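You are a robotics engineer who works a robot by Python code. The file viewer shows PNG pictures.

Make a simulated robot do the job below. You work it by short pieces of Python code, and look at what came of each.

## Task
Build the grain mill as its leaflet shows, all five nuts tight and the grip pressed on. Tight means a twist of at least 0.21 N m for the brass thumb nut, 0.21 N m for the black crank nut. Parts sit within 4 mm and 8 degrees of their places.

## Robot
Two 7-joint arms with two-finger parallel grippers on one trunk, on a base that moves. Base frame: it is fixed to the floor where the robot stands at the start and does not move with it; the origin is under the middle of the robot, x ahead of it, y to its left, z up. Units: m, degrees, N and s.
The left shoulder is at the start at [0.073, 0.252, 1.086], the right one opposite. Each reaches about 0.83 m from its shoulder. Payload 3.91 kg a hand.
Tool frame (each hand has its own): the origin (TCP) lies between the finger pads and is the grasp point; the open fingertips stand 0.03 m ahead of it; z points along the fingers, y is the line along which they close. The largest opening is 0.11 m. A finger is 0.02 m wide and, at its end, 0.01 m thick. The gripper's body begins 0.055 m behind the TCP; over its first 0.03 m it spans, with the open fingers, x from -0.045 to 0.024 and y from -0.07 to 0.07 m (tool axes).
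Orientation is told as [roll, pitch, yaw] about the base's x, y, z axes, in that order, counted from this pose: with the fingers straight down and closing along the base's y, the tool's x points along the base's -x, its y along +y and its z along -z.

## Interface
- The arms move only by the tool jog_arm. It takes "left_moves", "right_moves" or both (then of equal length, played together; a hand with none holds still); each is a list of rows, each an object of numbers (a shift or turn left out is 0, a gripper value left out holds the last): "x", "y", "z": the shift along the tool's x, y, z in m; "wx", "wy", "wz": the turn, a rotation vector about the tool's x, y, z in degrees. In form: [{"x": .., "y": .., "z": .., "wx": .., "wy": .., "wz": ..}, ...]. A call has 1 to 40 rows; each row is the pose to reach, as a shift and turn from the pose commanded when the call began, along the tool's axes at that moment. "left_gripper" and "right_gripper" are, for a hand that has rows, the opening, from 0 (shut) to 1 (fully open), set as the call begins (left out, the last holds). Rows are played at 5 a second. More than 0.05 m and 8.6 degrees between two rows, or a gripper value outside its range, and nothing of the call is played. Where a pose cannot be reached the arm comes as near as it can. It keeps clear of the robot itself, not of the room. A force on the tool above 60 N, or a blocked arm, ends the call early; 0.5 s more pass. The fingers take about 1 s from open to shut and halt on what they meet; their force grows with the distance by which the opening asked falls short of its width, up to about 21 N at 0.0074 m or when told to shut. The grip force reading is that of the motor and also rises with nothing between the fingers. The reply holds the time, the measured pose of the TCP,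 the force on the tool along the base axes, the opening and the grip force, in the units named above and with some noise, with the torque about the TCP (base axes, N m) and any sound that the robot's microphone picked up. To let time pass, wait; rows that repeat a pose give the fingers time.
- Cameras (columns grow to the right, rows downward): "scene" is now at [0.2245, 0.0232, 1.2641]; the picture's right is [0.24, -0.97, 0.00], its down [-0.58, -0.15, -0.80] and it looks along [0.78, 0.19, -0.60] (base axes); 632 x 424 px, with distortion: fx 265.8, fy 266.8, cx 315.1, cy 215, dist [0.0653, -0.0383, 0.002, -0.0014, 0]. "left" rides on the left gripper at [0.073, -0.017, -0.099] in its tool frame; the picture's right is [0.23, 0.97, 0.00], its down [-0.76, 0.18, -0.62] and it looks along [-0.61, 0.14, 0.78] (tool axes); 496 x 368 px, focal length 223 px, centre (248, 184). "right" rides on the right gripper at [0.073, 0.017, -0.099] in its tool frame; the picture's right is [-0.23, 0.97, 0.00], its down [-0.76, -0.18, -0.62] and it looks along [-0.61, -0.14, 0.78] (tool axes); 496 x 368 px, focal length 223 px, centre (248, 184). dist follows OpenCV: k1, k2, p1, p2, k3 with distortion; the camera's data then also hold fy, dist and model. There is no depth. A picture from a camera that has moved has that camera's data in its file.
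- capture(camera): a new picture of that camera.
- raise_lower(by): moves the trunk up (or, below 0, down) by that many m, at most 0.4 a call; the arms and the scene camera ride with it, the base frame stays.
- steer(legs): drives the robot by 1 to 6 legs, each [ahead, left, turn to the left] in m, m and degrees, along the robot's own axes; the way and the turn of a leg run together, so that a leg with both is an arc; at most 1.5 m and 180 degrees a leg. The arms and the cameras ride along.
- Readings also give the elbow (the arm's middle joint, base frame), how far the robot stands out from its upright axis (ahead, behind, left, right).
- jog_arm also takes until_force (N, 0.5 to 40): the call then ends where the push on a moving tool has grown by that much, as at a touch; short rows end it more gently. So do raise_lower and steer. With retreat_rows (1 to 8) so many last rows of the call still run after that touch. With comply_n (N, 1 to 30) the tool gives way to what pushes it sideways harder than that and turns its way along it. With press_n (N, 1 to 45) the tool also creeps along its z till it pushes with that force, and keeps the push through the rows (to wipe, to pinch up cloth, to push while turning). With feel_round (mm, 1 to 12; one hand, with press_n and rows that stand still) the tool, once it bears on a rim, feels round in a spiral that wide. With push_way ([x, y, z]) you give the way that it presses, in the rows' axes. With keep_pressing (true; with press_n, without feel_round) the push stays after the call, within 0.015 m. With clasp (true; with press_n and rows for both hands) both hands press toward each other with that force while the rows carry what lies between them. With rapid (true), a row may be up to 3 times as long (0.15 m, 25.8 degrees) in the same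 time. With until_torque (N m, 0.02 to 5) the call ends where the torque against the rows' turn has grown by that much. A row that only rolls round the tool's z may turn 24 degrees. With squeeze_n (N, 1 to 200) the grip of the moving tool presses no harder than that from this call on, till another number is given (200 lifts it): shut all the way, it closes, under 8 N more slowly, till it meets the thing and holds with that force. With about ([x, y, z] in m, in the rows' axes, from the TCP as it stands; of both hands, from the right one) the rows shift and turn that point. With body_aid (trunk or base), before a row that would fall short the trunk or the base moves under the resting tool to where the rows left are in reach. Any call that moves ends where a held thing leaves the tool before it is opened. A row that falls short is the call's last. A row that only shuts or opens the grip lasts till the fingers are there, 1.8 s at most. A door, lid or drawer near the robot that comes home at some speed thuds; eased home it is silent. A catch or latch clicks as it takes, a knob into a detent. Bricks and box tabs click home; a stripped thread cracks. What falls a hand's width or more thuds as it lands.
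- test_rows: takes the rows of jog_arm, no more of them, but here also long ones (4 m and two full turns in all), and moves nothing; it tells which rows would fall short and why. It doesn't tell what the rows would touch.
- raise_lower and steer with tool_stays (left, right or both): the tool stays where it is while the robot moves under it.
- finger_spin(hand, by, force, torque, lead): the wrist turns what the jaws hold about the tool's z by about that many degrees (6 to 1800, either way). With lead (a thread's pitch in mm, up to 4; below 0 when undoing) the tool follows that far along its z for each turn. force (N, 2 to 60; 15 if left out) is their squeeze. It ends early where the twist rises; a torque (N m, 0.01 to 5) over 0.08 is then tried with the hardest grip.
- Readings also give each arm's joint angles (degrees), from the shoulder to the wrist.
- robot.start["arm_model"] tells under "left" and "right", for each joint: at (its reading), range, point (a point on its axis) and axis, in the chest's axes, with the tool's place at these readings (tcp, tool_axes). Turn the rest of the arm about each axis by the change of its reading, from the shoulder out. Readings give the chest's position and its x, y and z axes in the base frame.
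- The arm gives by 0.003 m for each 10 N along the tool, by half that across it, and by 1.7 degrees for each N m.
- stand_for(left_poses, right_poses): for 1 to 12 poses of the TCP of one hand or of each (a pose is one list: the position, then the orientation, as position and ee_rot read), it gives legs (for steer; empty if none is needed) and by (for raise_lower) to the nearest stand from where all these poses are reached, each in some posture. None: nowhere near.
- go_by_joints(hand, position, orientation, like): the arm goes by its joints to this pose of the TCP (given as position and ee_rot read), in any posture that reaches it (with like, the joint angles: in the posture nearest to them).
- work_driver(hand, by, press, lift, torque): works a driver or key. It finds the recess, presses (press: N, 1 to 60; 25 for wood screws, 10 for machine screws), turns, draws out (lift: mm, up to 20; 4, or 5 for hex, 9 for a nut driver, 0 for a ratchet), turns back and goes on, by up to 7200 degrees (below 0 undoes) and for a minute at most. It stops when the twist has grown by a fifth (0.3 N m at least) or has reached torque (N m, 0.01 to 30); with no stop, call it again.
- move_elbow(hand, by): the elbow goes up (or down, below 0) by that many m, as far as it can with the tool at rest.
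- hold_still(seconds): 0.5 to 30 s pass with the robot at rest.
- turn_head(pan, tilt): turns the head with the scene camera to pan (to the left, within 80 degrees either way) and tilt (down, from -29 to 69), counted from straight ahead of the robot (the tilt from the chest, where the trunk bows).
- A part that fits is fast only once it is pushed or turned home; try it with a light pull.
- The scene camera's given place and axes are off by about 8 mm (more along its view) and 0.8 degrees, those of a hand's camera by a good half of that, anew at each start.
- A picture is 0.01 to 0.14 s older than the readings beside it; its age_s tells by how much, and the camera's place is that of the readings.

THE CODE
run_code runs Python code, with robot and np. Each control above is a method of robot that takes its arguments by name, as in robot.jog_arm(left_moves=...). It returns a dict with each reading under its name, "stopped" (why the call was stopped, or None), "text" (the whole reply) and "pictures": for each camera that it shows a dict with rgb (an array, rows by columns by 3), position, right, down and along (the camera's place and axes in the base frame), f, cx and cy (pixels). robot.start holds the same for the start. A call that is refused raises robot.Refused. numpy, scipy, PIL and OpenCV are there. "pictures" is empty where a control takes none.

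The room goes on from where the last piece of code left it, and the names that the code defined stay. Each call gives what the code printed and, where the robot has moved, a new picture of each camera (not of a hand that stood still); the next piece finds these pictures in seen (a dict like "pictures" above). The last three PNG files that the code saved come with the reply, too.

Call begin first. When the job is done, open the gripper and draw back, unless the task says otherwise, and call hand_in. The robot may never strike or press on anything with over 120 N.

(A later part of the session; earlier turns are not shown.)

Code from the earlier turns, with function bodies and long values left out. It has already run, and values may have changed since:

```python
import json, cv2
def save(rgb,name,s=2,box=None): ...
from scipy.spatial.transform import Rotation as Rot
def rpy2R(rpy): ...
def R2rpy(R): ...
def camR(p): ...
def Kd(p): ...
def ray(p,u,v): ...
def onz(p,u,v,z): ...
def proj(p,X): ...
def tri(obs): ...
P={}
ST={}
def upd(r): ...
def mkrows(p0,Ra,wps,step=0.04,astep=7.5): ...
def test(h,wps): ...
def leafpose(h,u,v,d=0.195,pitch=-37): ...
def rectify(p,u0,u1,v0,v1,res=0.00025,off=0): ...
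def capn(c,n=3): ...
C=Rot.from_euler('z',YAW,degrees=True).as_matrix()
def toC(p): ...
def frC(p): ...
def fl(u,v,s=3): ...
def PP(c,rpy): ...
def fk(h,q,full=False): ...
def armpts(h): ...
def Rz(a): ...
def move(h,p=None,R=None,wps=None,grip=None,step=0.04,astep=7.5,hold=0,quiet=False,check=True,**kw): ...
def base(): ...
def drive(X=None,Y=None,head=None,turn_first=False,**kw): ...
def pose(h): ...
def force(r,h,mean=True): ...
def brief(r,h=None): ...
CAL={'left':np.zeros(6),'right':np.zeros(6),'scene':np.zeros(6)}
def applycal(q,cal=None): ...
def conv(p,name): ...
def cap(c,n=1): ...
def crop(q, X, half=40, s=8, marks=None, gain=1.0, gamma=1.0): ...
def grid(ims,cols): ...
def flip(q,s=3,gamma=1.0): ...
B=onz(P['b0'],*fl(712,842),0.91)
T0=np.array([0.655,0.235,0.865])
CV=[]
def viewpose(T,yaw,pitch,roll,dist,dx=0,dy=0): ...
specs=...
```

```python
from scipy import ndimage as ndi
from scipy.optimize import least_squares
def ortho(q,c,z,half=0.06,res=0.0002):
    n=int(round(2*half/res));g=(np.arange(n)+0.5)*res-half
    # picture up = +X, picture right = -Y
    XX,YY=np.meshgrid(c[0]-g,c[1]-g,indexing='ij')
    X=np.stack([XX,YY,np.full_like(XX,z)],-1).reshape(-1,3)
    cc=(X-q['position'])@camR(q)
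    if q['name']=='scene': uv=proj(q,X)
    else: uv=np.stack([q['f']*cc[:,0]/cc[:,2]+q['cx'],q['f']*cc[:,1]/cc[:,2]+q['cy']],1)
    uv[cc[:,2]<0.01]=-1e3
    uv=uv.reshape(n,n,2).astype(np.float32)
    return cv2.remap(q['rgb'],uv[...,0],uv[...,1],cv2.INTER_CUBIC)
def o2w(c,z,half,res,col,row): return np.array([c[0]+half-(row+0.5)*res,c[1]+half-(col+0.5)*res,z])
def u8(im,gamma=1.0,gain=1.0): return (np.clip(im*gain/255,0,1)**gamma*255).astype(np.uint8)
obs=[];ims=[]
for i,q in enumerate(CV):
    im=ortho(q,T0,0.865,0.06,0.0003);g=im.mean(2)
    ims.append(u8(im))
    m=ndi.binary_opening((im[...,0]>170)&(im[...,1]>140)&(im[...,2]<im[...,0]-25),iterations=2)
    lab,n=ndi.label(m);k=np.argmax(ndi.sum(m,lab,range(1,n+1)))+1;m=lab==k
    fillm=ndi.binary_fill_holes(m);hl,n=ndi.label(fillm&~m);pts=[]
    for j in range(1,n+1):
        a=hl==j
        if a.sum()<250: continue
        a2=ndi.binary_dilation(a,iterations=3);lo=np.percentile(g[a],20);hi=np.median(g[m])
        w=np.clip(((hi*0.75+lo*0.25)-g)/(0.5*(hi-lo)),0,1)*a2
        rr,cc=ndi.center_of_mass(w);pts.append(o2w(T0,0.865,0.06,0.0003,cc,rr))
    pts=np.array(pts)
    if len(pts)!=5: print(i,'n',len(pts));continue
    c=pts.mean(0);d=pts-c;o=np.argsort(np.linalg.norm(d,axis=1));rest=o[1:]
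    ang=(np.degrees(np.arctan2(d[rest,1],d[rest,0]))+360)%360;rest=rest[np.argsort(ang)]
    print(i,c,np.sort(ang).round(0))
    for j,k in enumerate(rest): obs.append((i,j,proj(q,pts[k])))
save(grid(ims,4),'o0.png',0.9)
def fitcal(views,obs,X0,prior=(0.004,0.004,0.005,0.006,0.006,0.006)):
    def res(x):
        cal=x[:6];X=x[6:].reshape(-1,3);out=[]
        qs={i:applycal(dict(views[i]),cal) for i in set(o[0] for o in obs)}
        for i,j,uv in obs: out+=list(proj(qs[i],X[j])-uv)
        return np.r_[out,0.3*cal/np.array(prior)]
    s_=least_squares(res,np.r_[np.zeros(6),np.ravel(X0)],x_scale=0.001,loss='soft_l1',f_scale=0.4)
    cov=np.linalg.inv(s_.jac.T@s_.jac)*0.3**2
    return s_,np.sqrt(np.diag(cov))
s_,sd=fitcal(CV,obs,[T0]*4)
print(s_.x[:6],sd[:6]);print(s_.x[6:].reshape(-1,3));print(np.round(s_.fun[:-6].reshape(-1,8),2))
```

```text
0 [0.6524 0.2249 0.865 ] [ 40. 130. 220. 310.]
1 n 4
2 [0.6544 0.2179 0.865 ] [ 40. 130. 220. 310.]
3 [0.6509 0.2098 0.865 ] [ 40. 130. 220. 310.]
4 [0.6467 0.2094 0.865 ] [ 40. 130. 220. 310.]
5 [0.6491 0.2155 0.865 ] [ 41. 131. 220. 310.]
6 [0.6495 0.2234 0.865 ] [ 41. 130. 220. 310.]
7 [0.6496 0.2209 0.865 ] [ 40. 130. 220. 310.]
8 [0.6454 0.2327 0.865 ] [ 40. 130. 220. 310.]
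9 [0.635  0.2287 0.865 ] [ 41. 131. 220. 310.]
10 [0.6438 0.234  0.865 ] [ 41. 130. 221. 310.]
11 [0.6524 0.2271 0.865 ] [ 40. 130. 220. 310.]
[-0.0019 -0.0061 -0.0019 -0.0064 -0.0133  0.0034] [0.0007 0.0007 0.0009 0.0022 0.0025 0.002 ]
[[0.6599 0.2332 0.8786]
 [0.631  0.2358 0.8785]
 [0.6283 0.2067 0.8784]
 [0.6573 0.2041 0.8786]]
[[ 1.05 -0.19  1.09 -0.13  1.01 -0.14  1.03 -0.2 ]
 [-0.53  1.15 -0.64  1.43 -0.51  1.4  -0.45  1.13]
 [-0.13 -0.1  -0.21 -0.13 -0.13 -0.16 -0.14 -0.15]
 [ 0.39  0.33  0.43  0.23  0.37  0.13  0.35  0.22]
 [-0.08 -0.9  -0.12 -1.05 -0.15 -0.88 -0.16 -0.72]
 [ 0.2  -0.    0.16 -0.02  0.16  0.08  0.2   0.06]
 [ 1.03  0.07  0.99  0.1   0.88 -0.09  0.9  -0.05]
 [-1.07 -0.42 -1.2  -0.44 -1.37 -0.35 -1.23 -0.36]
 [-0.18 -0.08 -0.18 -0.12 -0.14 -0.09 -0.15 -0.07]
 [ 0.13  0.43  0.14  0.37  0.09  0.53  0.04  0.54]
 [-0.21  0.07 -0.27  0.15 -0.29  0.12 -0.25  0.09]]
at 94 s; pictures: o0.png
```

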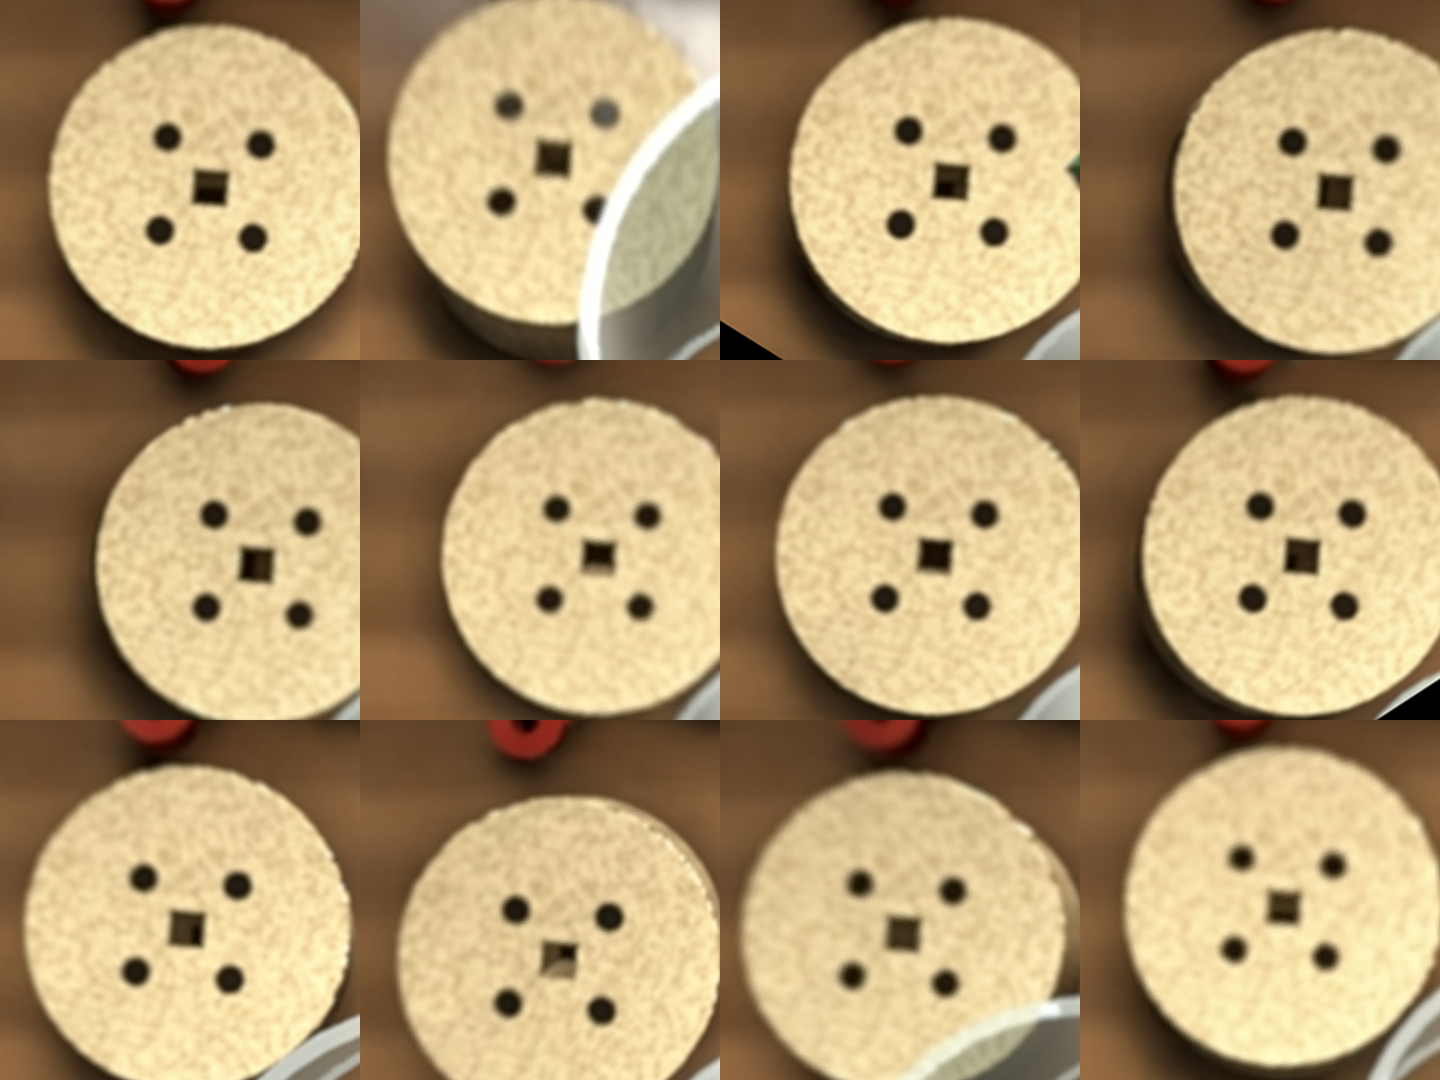

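```python
CAL['left']=s_.x[:6].copy();HOLES=s_.x[6:].reshape(-1,3);T0=HOLES.mean(0)
def holes(q):
    z=T0[2];im=ortho(q,T0,z,0.035,0.0002);g=im.mean(2);out=[]
    hi=np.median(g)
    for H in HOLES:
        col=(T0[1]+0.035-H[1])/0.0002-0.5;row=(T0[0]+0.035-H[0])/0.0002-0.5
        for it in range(3):
            rr,cc=np.mgrid[:g.shape[0],:g.shape[1]];a=((rr-row)**2+(cc-col)**2)<(0.0075/0.0002)**2
            lo=np.percentile(g[a],8);w=np.clip(((hi*0.75+lo*0.25)-g)/(0.5*(hi-lo)),0,1)*a
            row,col=ndi.center_of_mass(w)
        out.append(o2w(T0,z,0.035,0.0002,col,row))
    return np.array(out)
p,R=viewpose(T0,0,0,0,0.13)
for d in ([0.03,0,0],[-0.03,0,0],[0,0.03,0],[0,-0.03,0],[0,0,0.03],[0,0,-0.02]):
    move('left',p+d,R,quiet=True,hold=1);r=move('left',p,R,hold=2,quiet=True)
    print(d,'tcp err',np.round((pose('left')[0]-p)*1000,1),R2rpy(pose('left')[1]).round(1))
    for k in range(3):
        q=cap('left');print('    ',np.round((holes(q).mean(0)-T0)*1000,2)[:2],q['p_raw'],q['R_raw'][:,2])
        if k==1: upd(robot.hold_still(seconds=1.0))
```

```text
[0.03, 0, 0] tcp err [ 1.3 -1.4  1.2] [0.1 0.2 0.2]
     [-0.49 -0.06] [0.5706 0.2018 1.1087] [ 0.6046  0.1434 -0.7835]
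     [-0.49 -0.05] [0.5706 0.2018 1.1087] [ 0.6046  0.1434 -0.7835]
     [-0.5  -0.05] [0.5707 0.2018 1.1087] [ 0.6046  0.1434 -0.7836]
[-0.03, 0, 0] tcp err [-0.3  0.5  1.1] [ 0.  -0.1 -0.1]
     [ 0.68 -0.19] [0.5709 0.2036 1.1089] [ 0.6102  0.1384 -0.7801]
     [ 0.68 -0.19] [0.5709 0.2036 1.1089] [ 0.6102  0.1384 -0.7801]
     [-0.19  1.  ] [0.5698 0.2046 1.1083] [ 0.6103  0.1398 -0.7798]
[0, 0.03, 0] tcp err [1.  1.9 1.1] [-0.  -0.2  0.4]
     [-1.15  0.75] [0.5701 0.2055 1.1086] [ 0.6063  0.145  -0.7819]
     [-1.15  0.74] [0.5701 0.2055 1.1086] [ 0.6063  0.145  -0.7819]
     [-1.14  0.75] [0.5703 0.2051 1.1086] [ 0.6063  0.1447 -0.782 ]
[0, -0.03, 0] tcp err [-0.2  0.8 -0.4] [ 0.1  0.3 -0.2]
     [-0.77  0.41] [0.5713 0.2038 1.1062] [ 0.602   0.1415 -0.7859]
     [-0.77  0.41] [0.5713 0.2038 1.1062] [ 0.602   0.1415 -0.7859]
     [-0.76  0.37] [0.5711 0.204  1.1063] [ 0.602   0.1416 -0.7859]
[0, 0, 0.03] tcp err [-0.5 -0.5 -0.8] [ 0.1  0.3 -0.1]
     [-0.7  0.5] [0.5699 0.2038 1.1087] [ 0.6028  0.1413 -0.7853]
     [-0.7  0.5] [0.5699 0.2038 1.1087] [ 0.6028  0.1413 -0.7853]
     [-0.63  0.42] [0.5701 0.2035 1.1088] [ 0.6027  0.1411 -0.7854]
[0, 0, -0.02] tcp err [-0.2  1.6  0.1] [-0.2 -0.1  0.3]
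     [-0.27  0.16] [0.5711 0.2047 1.1066] [ 0.6097  0.1435 -0.7795]
     [-0.27  0.16] [0.5711 0.2047 1.1066] [ 0.6097  0.1435 -0.7795]
     [-0.17  0.16] [0.5713 0.2047 1.1063] [ 0.6095  0.1436 -0.7797]
at 111 s; pictures: scene, left
```

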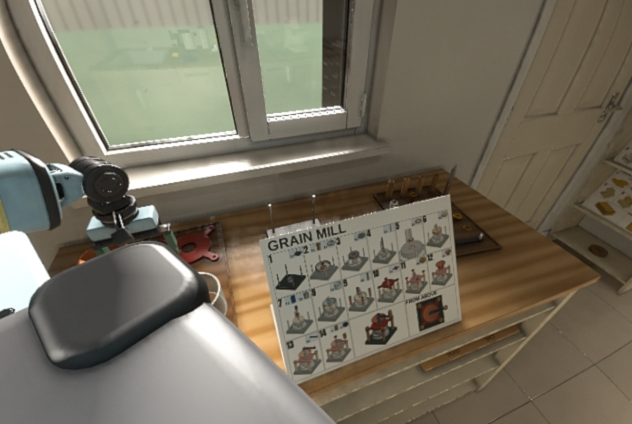

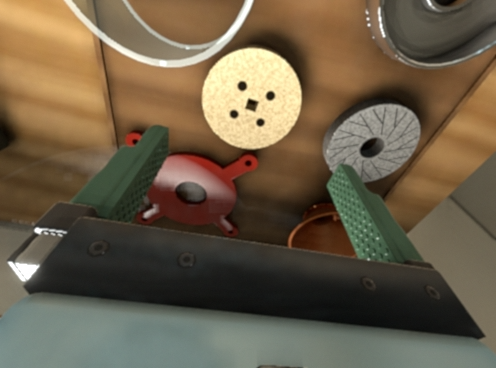

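```python
CMD={}
def sync(h=None):
    for hh in ([h] if h else ['left','right']): CMD[hh]=pose(hh)
sync()
def move(h,p=None,R=None,wps=None,grip=None,step=0.04,astep=7.5,hold=0,quiet=False,check=True,**kw):
    p0,Ra=CMD[h]
    if wps is None: wps=[(p0 if p is None else p, Ra if R is None else R)]
    rows=mkrows(p0,Ra,wps,step,astep)
    if check:
        t=robot.test_rows(**{h+'_moves':rows[:40]})['text']
        if 'every row is in reach' not in t: raise RuntimeError(t)
    rows+= [rows[-1]]*hold
    assert len(rows)<=40,len(rows)
    a={h+'_moves':rows}
    if grip is not None: a[h+'_gripper']=grip
    r=upd(robot.jog_arm(**a,**kw))
    CMD[h]=(np.array(wps[-1][0],float),wps[-1][1])
    e=np.linalg.norm(pose(h)[0]-CMD[h][0])
    if r.get('stopped') or 'out of reach' in r['text'] or any(k in kw for k in('press_n','comply_n')): sync(h)
    elif e>0.004: print('note: pose error',round(e,4))
    if not quiet or r.get('stopped'): brief(r,h)
    return r
def still(t=0.6): return upd(robot.hold_still(seconds=t))
def look(c,n=2): still(0.7); return cap(c,n)
_drive=drive
def drive(*a,**k):
    r=_drive(*a,**k);still(0.6);sync();return r
CW=[]
specs=[(0,0,0,0.06,0,0),(-35,0,0,0.06,0.01,0.015),(30,0,0,0.06,-0.015,-0.01),(0,15,0,0.07,0.02,0),(-45,0,10,0.11,0,-0.04),(-90,0,0,0.10,0,0),(-140,5,0,0.10,0,0.02),(-90,-20,-10,0.15,-0.03,0.0),(-30,25,0,0.12,0.0,0.0),(20,10,-20,0.12,0.0,-0.05),(50,0,15,0.11,-0.02,0.0),(90,0,0,0.10,0,0.0),(90,-20,0,0.2,-0.05,0.0),(0,0,0,0.22,-0.07,0.0),(0,0,0,0.12,0.03,0.05)]
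for sp in specs:
    p,R=viewpose(T0,*sp)
    try: r=move('left',p,R,hold=1,quiet=True)
    except RuntimeError as e: print(sp,str(e)[:150]);continue
    q=look('left');CW.append(q)
    print(sp,np.round((pose('left')[0]-p)*1000,1),np.round((holes(q).mean(0)-T0)*1000,2)[:2])
obs2=[(i,j,proj(q,H)) for i,q in enumerate(CW) for j,H in enumerate(holes(q))]
s2,sd=fitcal(CW,obs2,HOLES)
print(s2.x[:6],sd[:6]);print(s2.x[6:].reshape(-1,3));print(np.round(s2.fun[:-6].reshape(-1,4,2).mean(1),2).T)
```

```text
(0, 0, 0, 0.06, 0, 0) [1.9 0.7 0.9] [-0.93 -0.35]
(-35, 0, 0, 0.06, 0.01, 0.015) [ 2.6 -0.3  0.2] [-0.64  1.41]
(30, 0, 0, 0.06, -0.015, -0.01) [ 0.4  0.1 -0.7] [ 0.14 -0.09]
(0, 15, 0, 0.07, 0.02, 0) [-0.3 -0.6  0.9] [-2.92  1.33]
(-45, 0, 10, 0.11, 0, -0.04) [0.2 0.1 0.4] [-0.95  0.87]
(-90, 0, 0, 0.1, 0, 0) [ 1.6 -0.5  1.2] [0.4  1.04]
(-140, 5, 0, 0.1, 0, 0.02) [1.1 0.1 0.8] [ 1.04 -0.51]
(-90, -20, -10, 0.15, -0.03, 0.0) [-0.1 -0.  -0.6] [ 0.35 -1.16]
(-30, 25, 0, 0.12, 0.0, 0.0) [2.3 0.3 0. ] [-0.26  0.34]
(20, 10, -20, 0.12, 0.0, -0.05) [0.6 0.8 1.5] [-0.87  0.15]
(50, 0, 15, 0.11, -0.02, 0.0) [ 1.6 -0.4  0.4] [0.48 0.42]
(90, 0, 0, 0.1, 0, 0.0) [ 1.2 -0.2  0.9] [-1.34  0.61]
(90, -20, 0, 0.2, -0.05, 0.0) [ 0.8 -0.3  1.2] [1.33 3.05]
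(0, 0, 0, 0.22, -0.07, 0.0) [ 1.9 -2.   0.6] [ 1.25 -1.53]
(0, 0, 0, 0.12, 0.03, 0.05) [ 0.5 -0.2  0.4] [0.   0.92]
[-0.0049 -0.0026  0.002   0.0122  0.0018 -0.0045] [0.0003 0.0003 0.0005 0.0014 0.0014 0.0016]
[[0.6595 0.2334 0.8785]
 [0.6309 0.2356 0.8787]
 [0.6287 0.2069 0.8787]
 [0.6574 0.2047 0.8785]]
[[ 1.36  0.18  0.7  -1.05 -0.01 -0.21 -0.75 -0.56  0.21 -0.71  0.3  -0.92  0.47  0.21  0.24]
 [ 0.04  0.13 -0.73  2.08  0.17  0.29 -0.09 -0.32  0.12 -0.27 -0.35 -1.21 -0.06  0.96  0.18]]
at 150 s; pictures: scene, left
```

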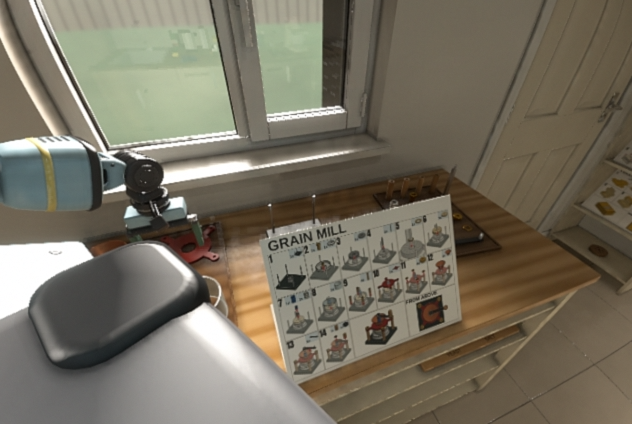

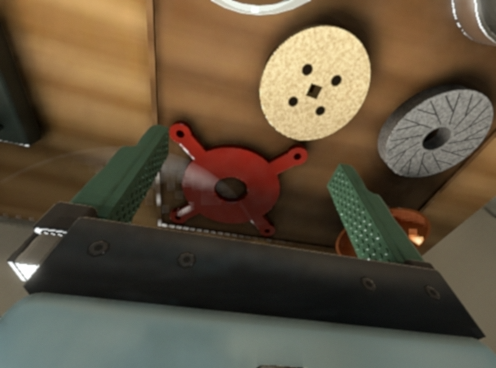

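```python
def grip(h,g,n=6,**kw):
    r=upd(robot.jog_arm(**{h+'_moves':[dict(x=0.)]*n,h+'_gripper':g},**kw));return r
move('left',[0.58,0.06,1.0],rpy2R([0,0,0]),quiet=True)
FV=[]
for g in (1.0,0.6,0.25,0.0):
    r=grip('left',g);q=look('left',4);q['w']=ST['left_gripper_width'];FV.append(q);print(g,q['w'])
def toolpt(q,x):
    # point given in the tool frame -> world, through the camera's nominal mount
    n=q['name'];Rn=CAMR[n];return q['p_raw']+q['R_raw']@(Rn.T@(np.array(x,float)-CAMP[n]))
CAMR={};CAMP={}
def mount(qs):
    Rs=[q['tool'][1].T@q['R_raw'] for q in qs];ps=[q['tool'][1].T@(q['p_raw']-q['tool'][0]) for q in qs]
    U,S_,Vt=np.linalg.svd(np.mean(Rs,0));print(np.std(ps,0));return U@Vt,np.mean(ps,0)
CAMR['left'],CAMP['left']=mount(CW+FV);print(CAMR['left'],CAMP['left'])
CAL['left']=s2.x[:6].copy()
ims=[]
for q in FV:
    applycal(q);w=q['w']/2
    for sg in (1,-1):
        mk=[toolpt(q,[x,sg*(w+t),0.03]) for x in(-0.01,0.01) for t in (0,0.01)]
        ims.append(crop(q,toolpt(q,[0,sg*(w+0.003),0.025]),30,6,marks=mk,gamma=0.8))
save(grid(ims,4),'o0.png',1)
save(flip(FV[2],3),'o1.png',1)
```

```text
1.0 0.1098
0.6 0.0664
0.25 0.0275
0.0 0.0003
[0.0009 0.0008 0.0011]
[[ 0.227  -0.7614 -0.6072]
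 [ 0.9739  0.1776  0.1413]
 [ 0.0002 -0.6234  0.7819]] [ 0.0737 -0.017  -0.0989]
at 161 s; pictures: scene, left, o0.png, o1.png
```

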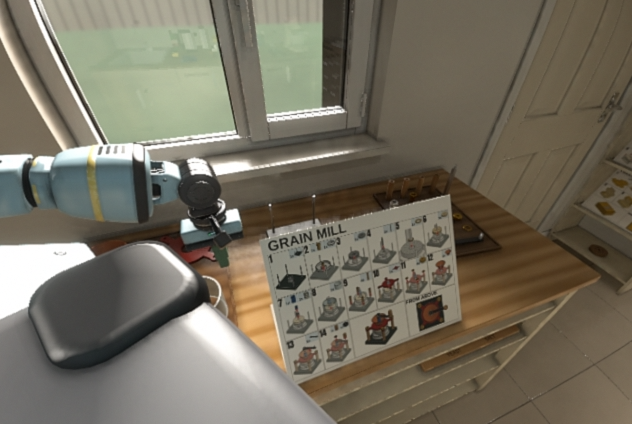

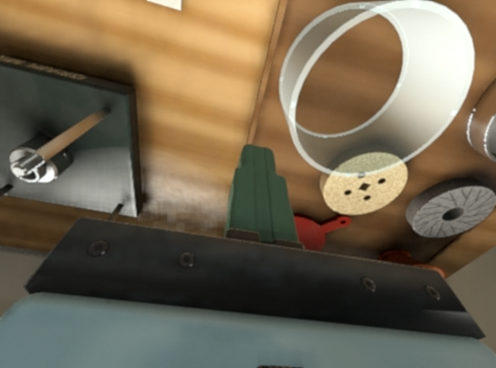

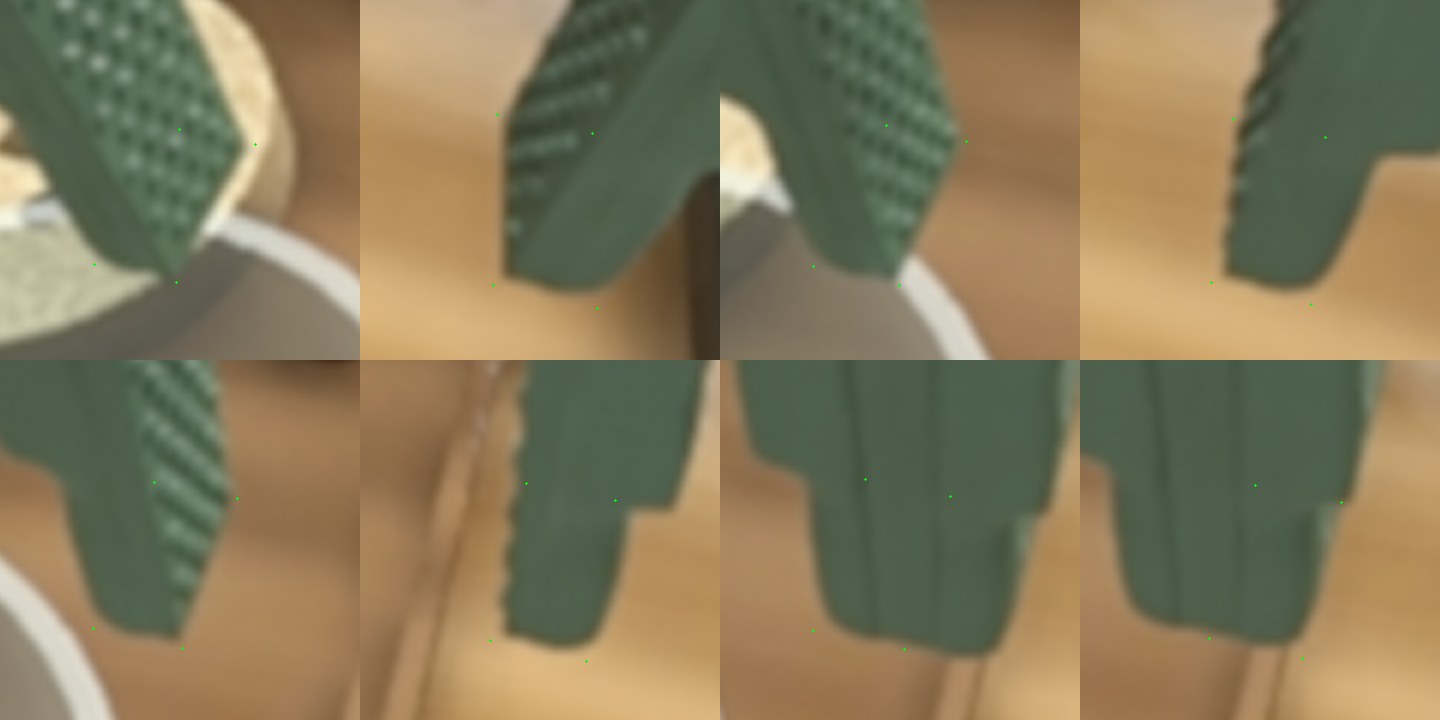

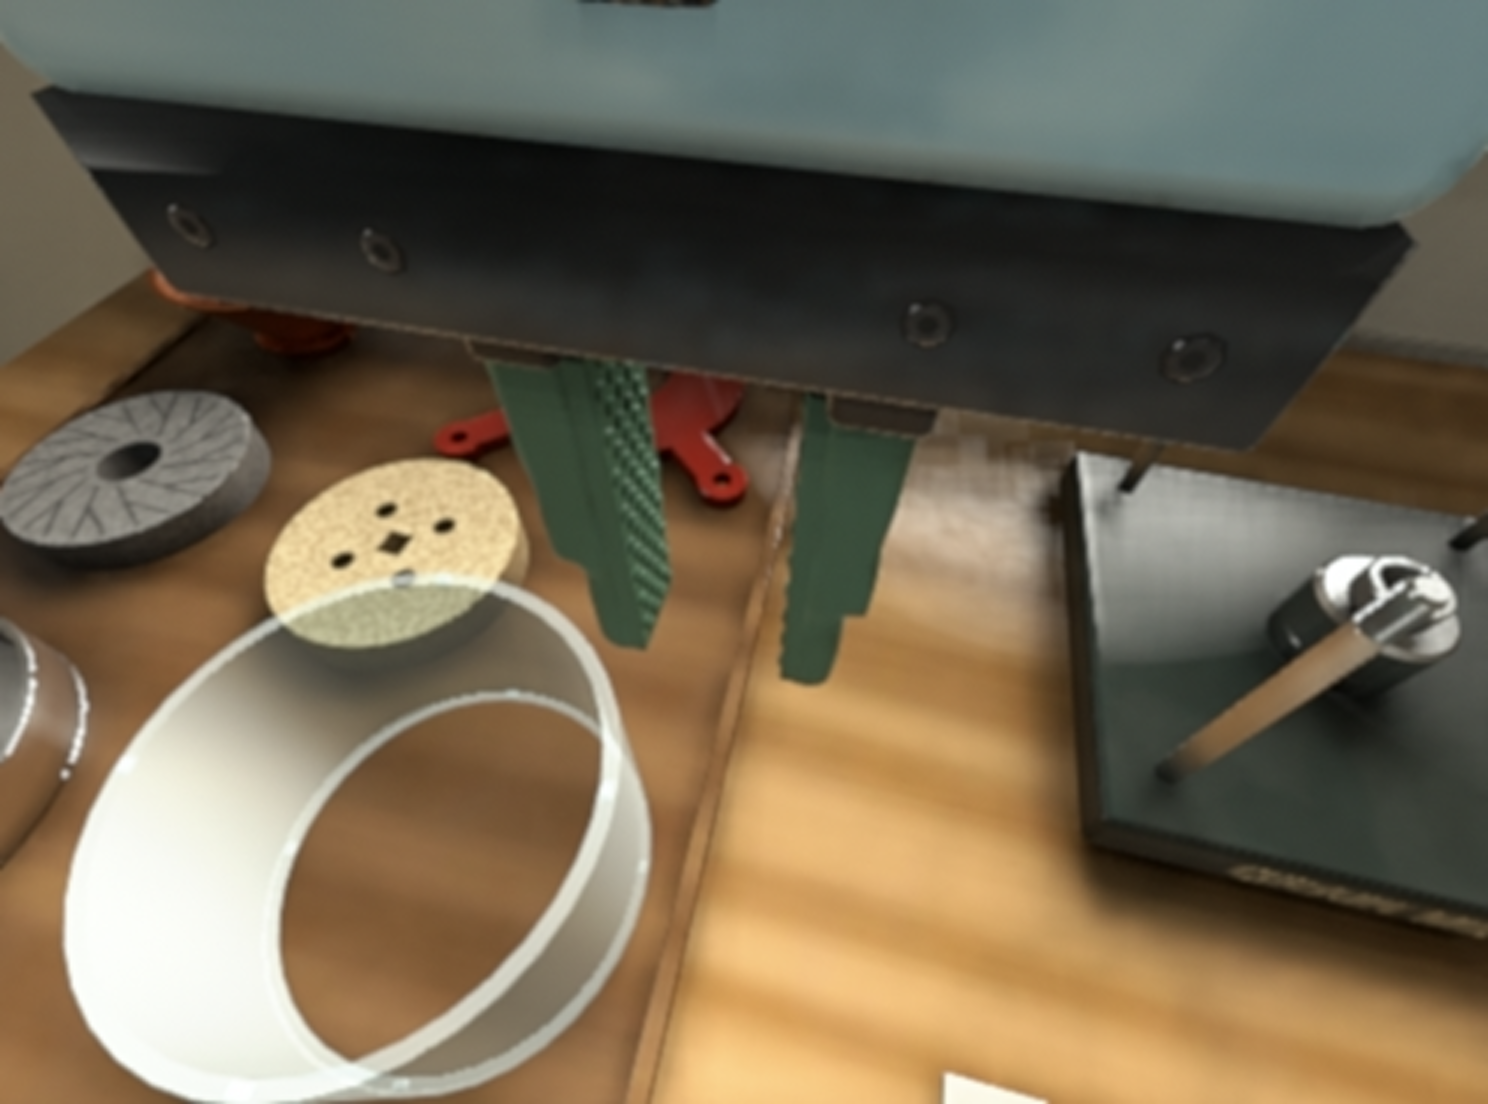

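```python
for q in CW+FV:
    pt=q['tool'][1].T@(q['p_raw']-q['tool'][0]);Rr=CAMR['left'].T@q['tool'][1].T@q['R_raw']
    print(np.round((pt-CAMP['left'])*1000,2),np.round(np.degrees(Rot.from_matrix(Rr).as_rotvec()),2),'world',np.round(q['tool'][1]@(pt-CAMP['left'])*1000,2))
alt=[]
for q in CW:
    a=dict(q);a['p_raw']=q['tool'][0]+q['tool'][1]@CAMP['left'];a['R_raw']=q['tool'][1]@CAMR['left'];alt.append(a)
s3,sd=fitcal(alt,obs2,HOLES)
print(s3.x[:6],sd[:6]);print(s3.x[6:].reshape(-1,3));print(np.round(s3.fun[:-6].reshape(-1,4,2).mean(1),2).T)
r=robot.capture(camera='left');print(r['text'])
```

```text
[ 0.01 -0.39  0.57] [0.03 0.14 0.  ] world [-0.01 -0.39 -0.57]
[ 1.24  0.23 -0.24] [0.08 0.05 0.01] world [-0.88  0.9   0.23]
[-0.99 -0.34 -2.27] [ 0.02 -0.09  0.04] world [1.03 0.2  2.27]
[0.6  1.18 1.47] [0.09 0.08 0.17] world [-0.96  1.18 -1.28]
[-0.55 -0.4   0.31] [0.01 0.18 0.02] world [ 0.14 -0.63 -0.38]
[ 0.5  -0.72 -0.01] [ 0.09  0.08 -0.02] world [-0.72  0.49  0.01]
[-0.85  0.29  0.56] [0.   0.11 0.05] world [-0.42 -0.74 -0.63]
[-0.88  0.92 -2.4 ] [ 0.02  0.08 -0.05] world [ 1.33 -0.08  2.37]
[ 1.22 -1.55  0.47] [-0.04  0.05  0.06] world [-1.9  -0.69  0.1 ]
[-0.39 -0.37  0.41] [0.03 0.12 0.14] world [ 0.49 -0.35 -0.33]
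[-0.53  0.86 -1.21] [-0.1  -0.05  0.06] world [-0.06  0.74  1.38]
[-1.1   1.6  -1.17] [-0.    0.01 -0.02] world [-1.59  1.1   1.18]
[-2.08 -0.35 -0.68] [ 0.03 -0.12 -0.05] world [0.35 1.73 1.34]
[ 1.53  0.71 -0.05] [-0.09 -0.01 -0.  ] world [-1.53  0.71  0.05]
[-0.12  0.76  0.52] [-0.02 -0.15 -0.16] world [ 0.12  0.76 -0.52]
[ 0.6  -0.61  0.92] [-0.04 -0.11 -0.06] world [-0.6  -0.61 -0.92]
[ 0.6  -0.61  0.92] [-0.04 -0.12 -0.06] world [-0.6  -0.61 -0.92]
[ 0.6  -0.61  0.92] [-0.04 -0.12 -0.06] world [-0.6  -0.61 -0.92]
[ 0.6  -0.61  0.92] [-0.04 -0.12 -0.06] world [-0.6  -0.61 -0.92]
[-0.0037 -0.0043  0.0024  0.0066 -0.0028 -0.0079] [0.0004 0.0004 0.0006 0.0015 0.0018 0.002 ]
[[0.6599 0.2331 0.8767]
 [0.6312 0.2352 0.8766]
 [0.6289 0.2064 0.8767]
 [0.6578 0.2042 0.8767]]
[[ 0.43  0.36 -1.34  0.09 -0.04 -0.37  0.08  1.12 -1.15  0.04 -0.03  0.27 -0.3   0.98 -0.64]
 [-0.68 -1.29  0.98  1.28  0.46 -0.81  0.44  0.54 -0.68 -0.33  0.4  -0.18 -0.14 -0.21  0.19]]
taken
at 161 s; pictures: none, as the robot has not moved
```

```python
fobs=[]
for k,(near,far) in enumerate([((175,279),(247,147)),((145,275),(147,117)),((178,279),(238,143)),((145,274),None),((180,278),(231,137)),((145,274),None)]):
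    q=FV[k//2];sg=(1,-1)[k%2];w=q['w']/2;uv=proj(q,toolpt(q,[0,sg*(w+0.003),0.025]))
    for a,sx in((near,1),(far,-1)):
        if a: fobs.append((sx,sg,w,uv-((np.array(a)+0.5)/6-30)))
def avgpose(q):
    if q.get('avg'): return q
    n=q['name'];p2=q['tool'][0]+q['tool'][1]@CAMP[n];R2=q['tool'][1]@CAMR[n]
    q['p_raw']=0.55*q['p_raw']+0.45*p2;U,S_,Vt=np.linalg.svd(0.6*q['R_raw']+0.4*R2);q['R_raw']=U@Vt;q['avg']=True
    return applycal(q)
CAMP['left']=np.array([0.0735,-0.0171,-0.099])
V=[avgpose(dict(q)) for q in CW+CV];O=obs2+[(i+len(CW),j,uv) for i,j,uv in obs]
def toolcam(n,cal=None):
    q=dict(name=n,p_raw=CAMP[n],R_raw=CAMR[n],f=222.9,cx=248.,cy=184.);return applycal(q,cal)
def res(x):
    cal=x[:6];X=x[6:18].reshape(-1,3);a,e,dz,df,dcx,dcy=x[18:24];E=x[24:].reshape(-1,3);out=[]
    qs=[]
    for i,q in enumerate(V):
        q=dict(q);q['p_raw']=q['p_raw']+E[i];q['f']=222.9+df*1000;q['cx']=248+dcx*1000;q['cy']=184+dcy*1000;qs.append(applycal(q,cal))
    for i,j,uv in O: out+=list((proj(qs[i],X[j])-uv)/0.1)
    tc=toolcam('left',cal);tc['f']=222.9+df*1000;tc['cx']=248+dcx*1000;tc['cy']=184+dcy*1000
    for sx,sg,w,uv in fobs: out+=list((proj(tc,[sx*a,sg*(w+e),0.03+dz])-uv)/0.4)
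    return np.r_[out,cal/np.array([.004,.004,.005,.007,.007,.007]),dz/0.0007,df/0.0001,(dcx+0.0005)/0.0001,(dcy+0.0005)/0.0001,E.ravel()/0.0006]
x0=np.r_[s2.x[:18],0.0095,0.0005,0,0,-0.0005,-0.0005,np.zeros(3*len(V))]
s4=least_squares(res,x0,x_scale=0.001)
sd=np.sqrt(np.diag(np.linalg.inv(s4.jac.T@s4.jac)))
print(s4.x[:6],sd[:6]);print(s4.x[6:18].reshape(-1,3),s4.x[18:24]);print(np.std(s4.x[24:].reshape(-1,3),0),2*s4.cost,len(s4.fun)-len(x0))
print(np.round(s4.fun[2*len(O):2*len(O)+2*len(fobs)]*0.4,2))
```

```text
[-0.0035 -0.0038  0.001   0.0081 -0.0068 -0.0017] [0.0003 0.0004 0.0006 0.0015 0.0015 0.0015]
[[0.6598 0.2332 0.878 ]
 [0.6311 0.2356 0.8779]
 [0.6286 0.2067 0.8779]
 [0.6575 0.2043 0.8779]] [ 0.0094  0.001  -0.0002  0.     -0.0005 -0.0005]
[0.0004 0.0004 0.0003] 52.97869267677412 214
[ 0.2   0.47 -0.22  0.05  0.11 -0.15  0.19  0.12  0.24  0.21 -0.19 -0.02  0.06 -0.12  0.2  -0.19  0.18 -0.44  0.09  0.05]
at 161 s; pictures: none, as the robot has not moved
```

```python
CAL['left']=s4.x[:6].copy();HOLES=s4.x[6:18].reshape(-1,3);T0=HOLES.mean(0)
def fix(q):
    if q['name']!='scene':
        q['cx']=247.5;q['cy']=183.5
        if q['name'] in CAMP: avgpose(q)
    return applycal(q)
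for q in V+[P['b0'],P['b1'],P['b2']]+FV: fix(q)
_cap=cap
def cap(c,n=1): return fix(_cap(c,n))
def fproj(q,X):
    if q['name']=='scene': return proj(q,X)
    cc=(np.asarray(X,float)-q['position'])@camR(q)
    return np.stack([q['f']*cc[...,0]/cc[...,2]+q['cx'],q['f']*cc[...,1]/cc[...,2]+q['cy']],-1)
def circ(c,r,n=72,a0=0,a1=360,axis=None):
    a=np.radians(np.linspace(a0,a1,n,endpoint=False))
    if axis is None: e1,e2=np.array([1.,0,0]),np.array([0,1.,0])
    else:
        ax=np.array(axis,float);ax/=np.linalg.norm(ax);e1=np.cross([0,1.,0],ax);e1/=np.linalg.norm(e1);e2=np.cross(ax,e1)
    return np.array(c,float)+r*(np.cos(a)[:,None]*e1+np.sin(a)[:,None]*e2)
def samp(q,uv):
    uv=np.asarray(uv,np.float32);return cv2.remap(q['rgb'],uv[...,0],uv[...,1],cv2.INTER_CUBIC)
def gripmask(q):
    m=np.ones((368,496),bool)
    if q['name']=='scene': return np.ones((424,632),bool)
    vv,uu=np.mgrid[:368,:496];im=q['rgb']
    if q['name']=='left': m&=vv<(218+(uu-78)*0.126-3)
    else: m&=vv<(263-(uu-62)*0.143-5)
    green=(im[...,1]>im[...,0]*1.18+2)&(im[...,1]>im[...,2]*1.05)&(im[...,1]>35)
    green=ndi.binary_opening(green,iterations=2)
    m&=~ndi.binary_dilation(green,iterations=4);m[:3]=m[:,:3]=m[:,-3:]=False
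    return m
def edges(q,pts,nrm,win=3.0,sign=0,wts=None,thr=4):
    uv=fproj(q,pts);t=np.roll(uv,-1,0)-np.roll(uv,1,0);d=fproj(q,pts+nrm*1e-4)-uv
    t=fproj(q,pts+np.cross(nrm,[0,0,1.])*1e-4)-uv
    n=np.stack([t[:,1],-t[:,0]],1);n/=np.linalg.norm(n,axis=1)[:,None];n*=np.sign((n*d).sum(1))[:,None]
    ss=np.arange(-win-0.75,win+0.76,0.25);pr=samp(q,uv[:,None]+ss[None,:,None]*n[:,None])
    if wts is not None: pr=(pr@np.array(wts,np.float32))[...,None]
    g=(pr[:,4:]-pr[:,:-4]);sm=ss[2:-2]
    g=np.linalg.norm(g,axis=2)/np.sqrt(g.shape[2]) if sign==0 else sign*g.mean(2)
    k=np.clip(g.argmax(1),1,g.shape[1]-2);i=np.arange(len(k));a,b,c=g[i,k-1],g[i,k],g[i,k+1]
    off=sm[k]+0.25*np.clip(0.5*(a-c)/np.minimum(a-2*b+c,-1e-6),-1,1)
    if 'mask' not in q: q['mask']=gripmask(q)
    ui=np.clip(np.round(uv).astype(int),0,[q['mask'].shape[1]-1,q['mask'].shape[0]-1])
    ok=(b>thr)&(b>=a)&(b>=c)&q['mask'][ui[:,1],ui[:,0]]
    return uv+off[:,None]*n,n,ok
def fitcirc(qs,c,r,fz=True,fr=True,wins=(4,2.5,1.5),sign=0,wts=None,arc=None,verbose=True,thr=4):
    x=np.r_[c,r].astype(float);free=np.array([1,1,fz,fr],bool)
    for win in wins:
        D=[]
        for q in qs:
            a0,a1=0,360
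            if arc is not None:
                az=np.degrees(np.arctan2(*(x[:2]-q['position'][:2])[::-1]));a0,a1=az+arc[0],az+arc[1]   # 0 = far side
            u=circ([0,0,0],1,60,a0,a1);e,n,ok=edges(q,x[:3]+x[3]*u,u,win,sign,wts,thr);D.append((q,u[ok],e[ok],n[ok]))
        def rs(y):
            z=x.copy();z[free]=y
            return np.concatenate([((fproj(q,z[:3]+z[3]*u)-e)*n).sum(1) for q,u,e,n in D])
        s_=least_squares(rs,x[free],x_scale=0.001,loss='cauchy',f_scale=0.5);x[free]=s_.x
    if verbose: print('circle',np.round(x[:3],4),'D',round(2*x[3],4),'n',[len(d[1]) for d in D],'med',np.median(np.abs(s_.fun)).round(2))
    return x[:3],x[3]
def show(qs,X,circles=(),half=None,size=480,gamma=0.8,cols=3,name='o0.png',pts=None,hw=0.04,n=36):
    mk=[circ(c[0],c[1],n,axis=(c[2] if len(c)>2 else None)) for c in circles]+([np.atleast_2d(pts)] if pts is not None else [])
    mk=np.vstack(mk) if mk else None;ims=[]
    for q in qs:
        h=half or q['f']*hw/((np.array(X)-q['position'])@q['along'])
        ims.append(crop(q,X,h,size/(2*h)+1e-6,mk,gamma=gamma)[:size,:size])
    save(grid(ims,min(cols,len(ims))),name,1)
cs=fitcirc(V[:15],T0,0.05,arc=(110,250))
print(cs)
X,e=tri([(V[15],*fl(128,228,1)),(V[21],*fl(124,1041-736,1)),(V[22],*fl(691-496,925-736,1)),(V[24],*fl(225,1264-1104,1))]);print(X,e)
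gs=fitcirc([V[i] for i in(15,21,22,23,24,26,14)],X,0.05,arc=(100,260));gh=fitcirc([V[i] for i in(15,21,22,23,24,26,14)],gs[0],0.012,fz=False,wins=(3,2,1.5))
show([V[i] for i in(15,21,22,23,24,14)],gs[0],[gs,gh,(gs[0]-[0,0,0.02],gs[1])],hw=0.07)
```

```text
circle [0.6446 0.22   0.8773] D 0.0999 n [60, 57, 60, 45, 60, 60, 60, 60, 60, 60, 56, 55, 60, 60, 60] med 0.42
(array([0.6446, 0.22  , 0.8773]), np.float64(0.04995000282369937))
[0.6608 0.3651 0.8779] [array([ 0.3, -0.8]), array([-0.3, -1.3]), array([-0.9,  0.6]), array([-0.8,  0.2])]
circle [0.6599 0.3641 0.8781] D 0.1001 n [57, 58, 57, 50, 58, 58, 57] med 0.31
circle [0.6594 0.3648 0.8781] D 0.0257 n [60, 60, 59, 60, 60, 60, 60] med 0.36
at 161 s; pictures: o0.png
```

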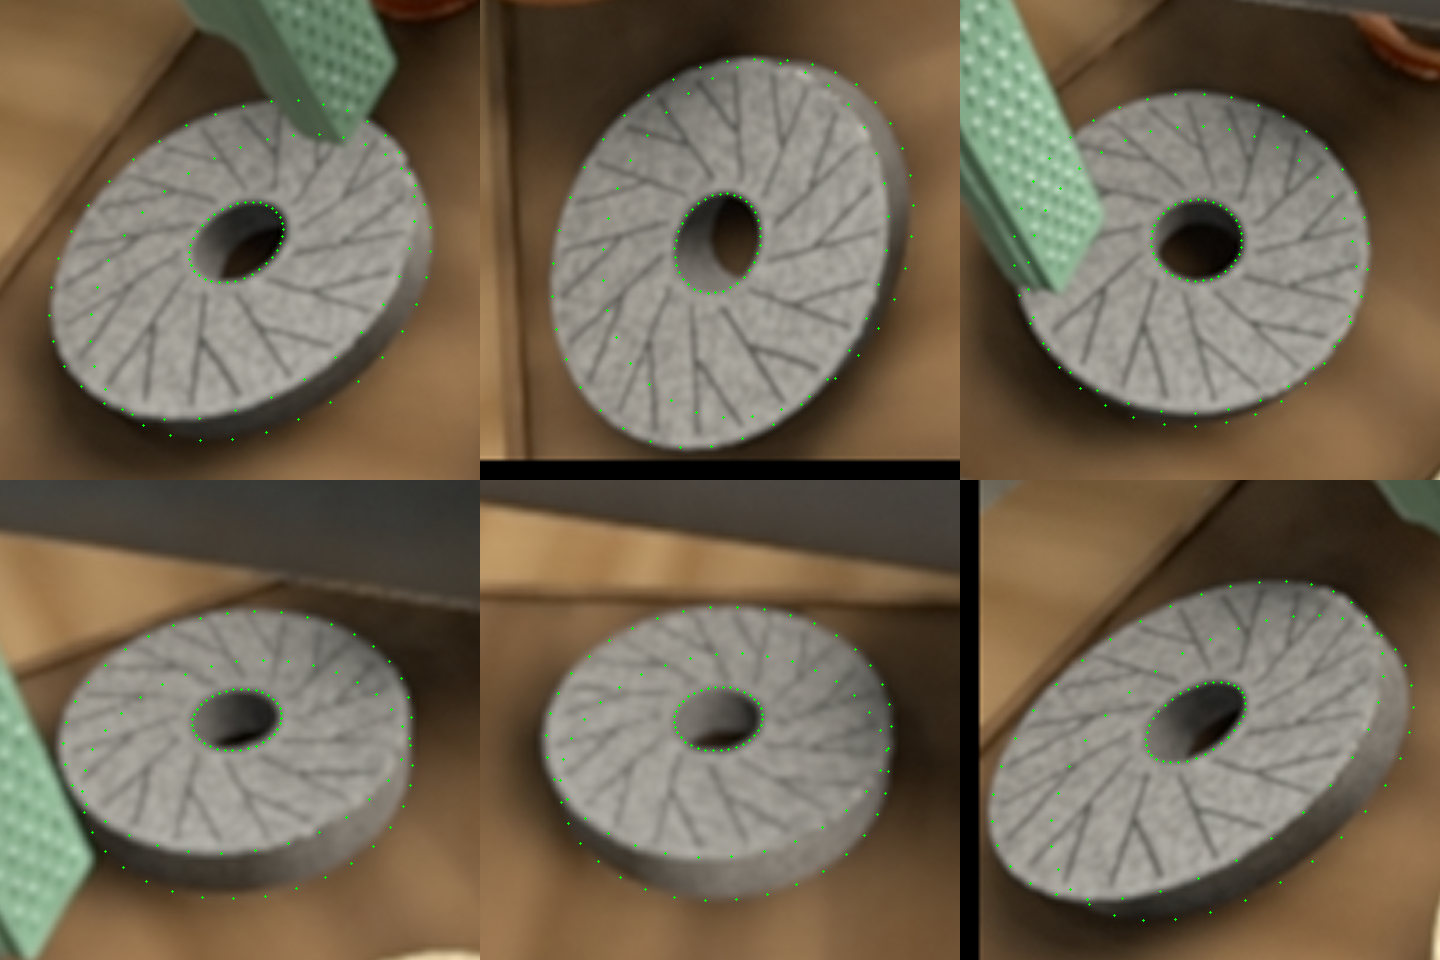

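```python
grip('left',1.0)
W={}
def shot(name,p,rpy,h='left',n=2,**k):
    move(h,p,rpy2R(rpy),quiet=True,**k);W[name]=look(h,n);return W[name]
shot('a',[0.58,0.2,1.05],[0,0,0])
shot('b',[0.52,0.30,1.03],[0,0,60])
shot('c',[0.52,0.36,1.0],[0,0,0])
shot('d',[0.52,0.36,1.0],[0,0,-90])
shot('e',[0.72,0.36,1.0],[0,-10,0])
shot('f',[0.76,0.30,0.99],[0,0,60])
shot('g',[0.76,0.17,0.97],[0,0,0])
shot('h',[0.76,0.17,0.98],[0,0,-70])
shot('i',[0.56,0.2,1.03],[0,0,-70])
save(grid([flip(W[k],1) for k in 'abcdefghi'],3),'o0.png',1)
```

```text
at 189 s; pictures: scene, left, o0.png
```

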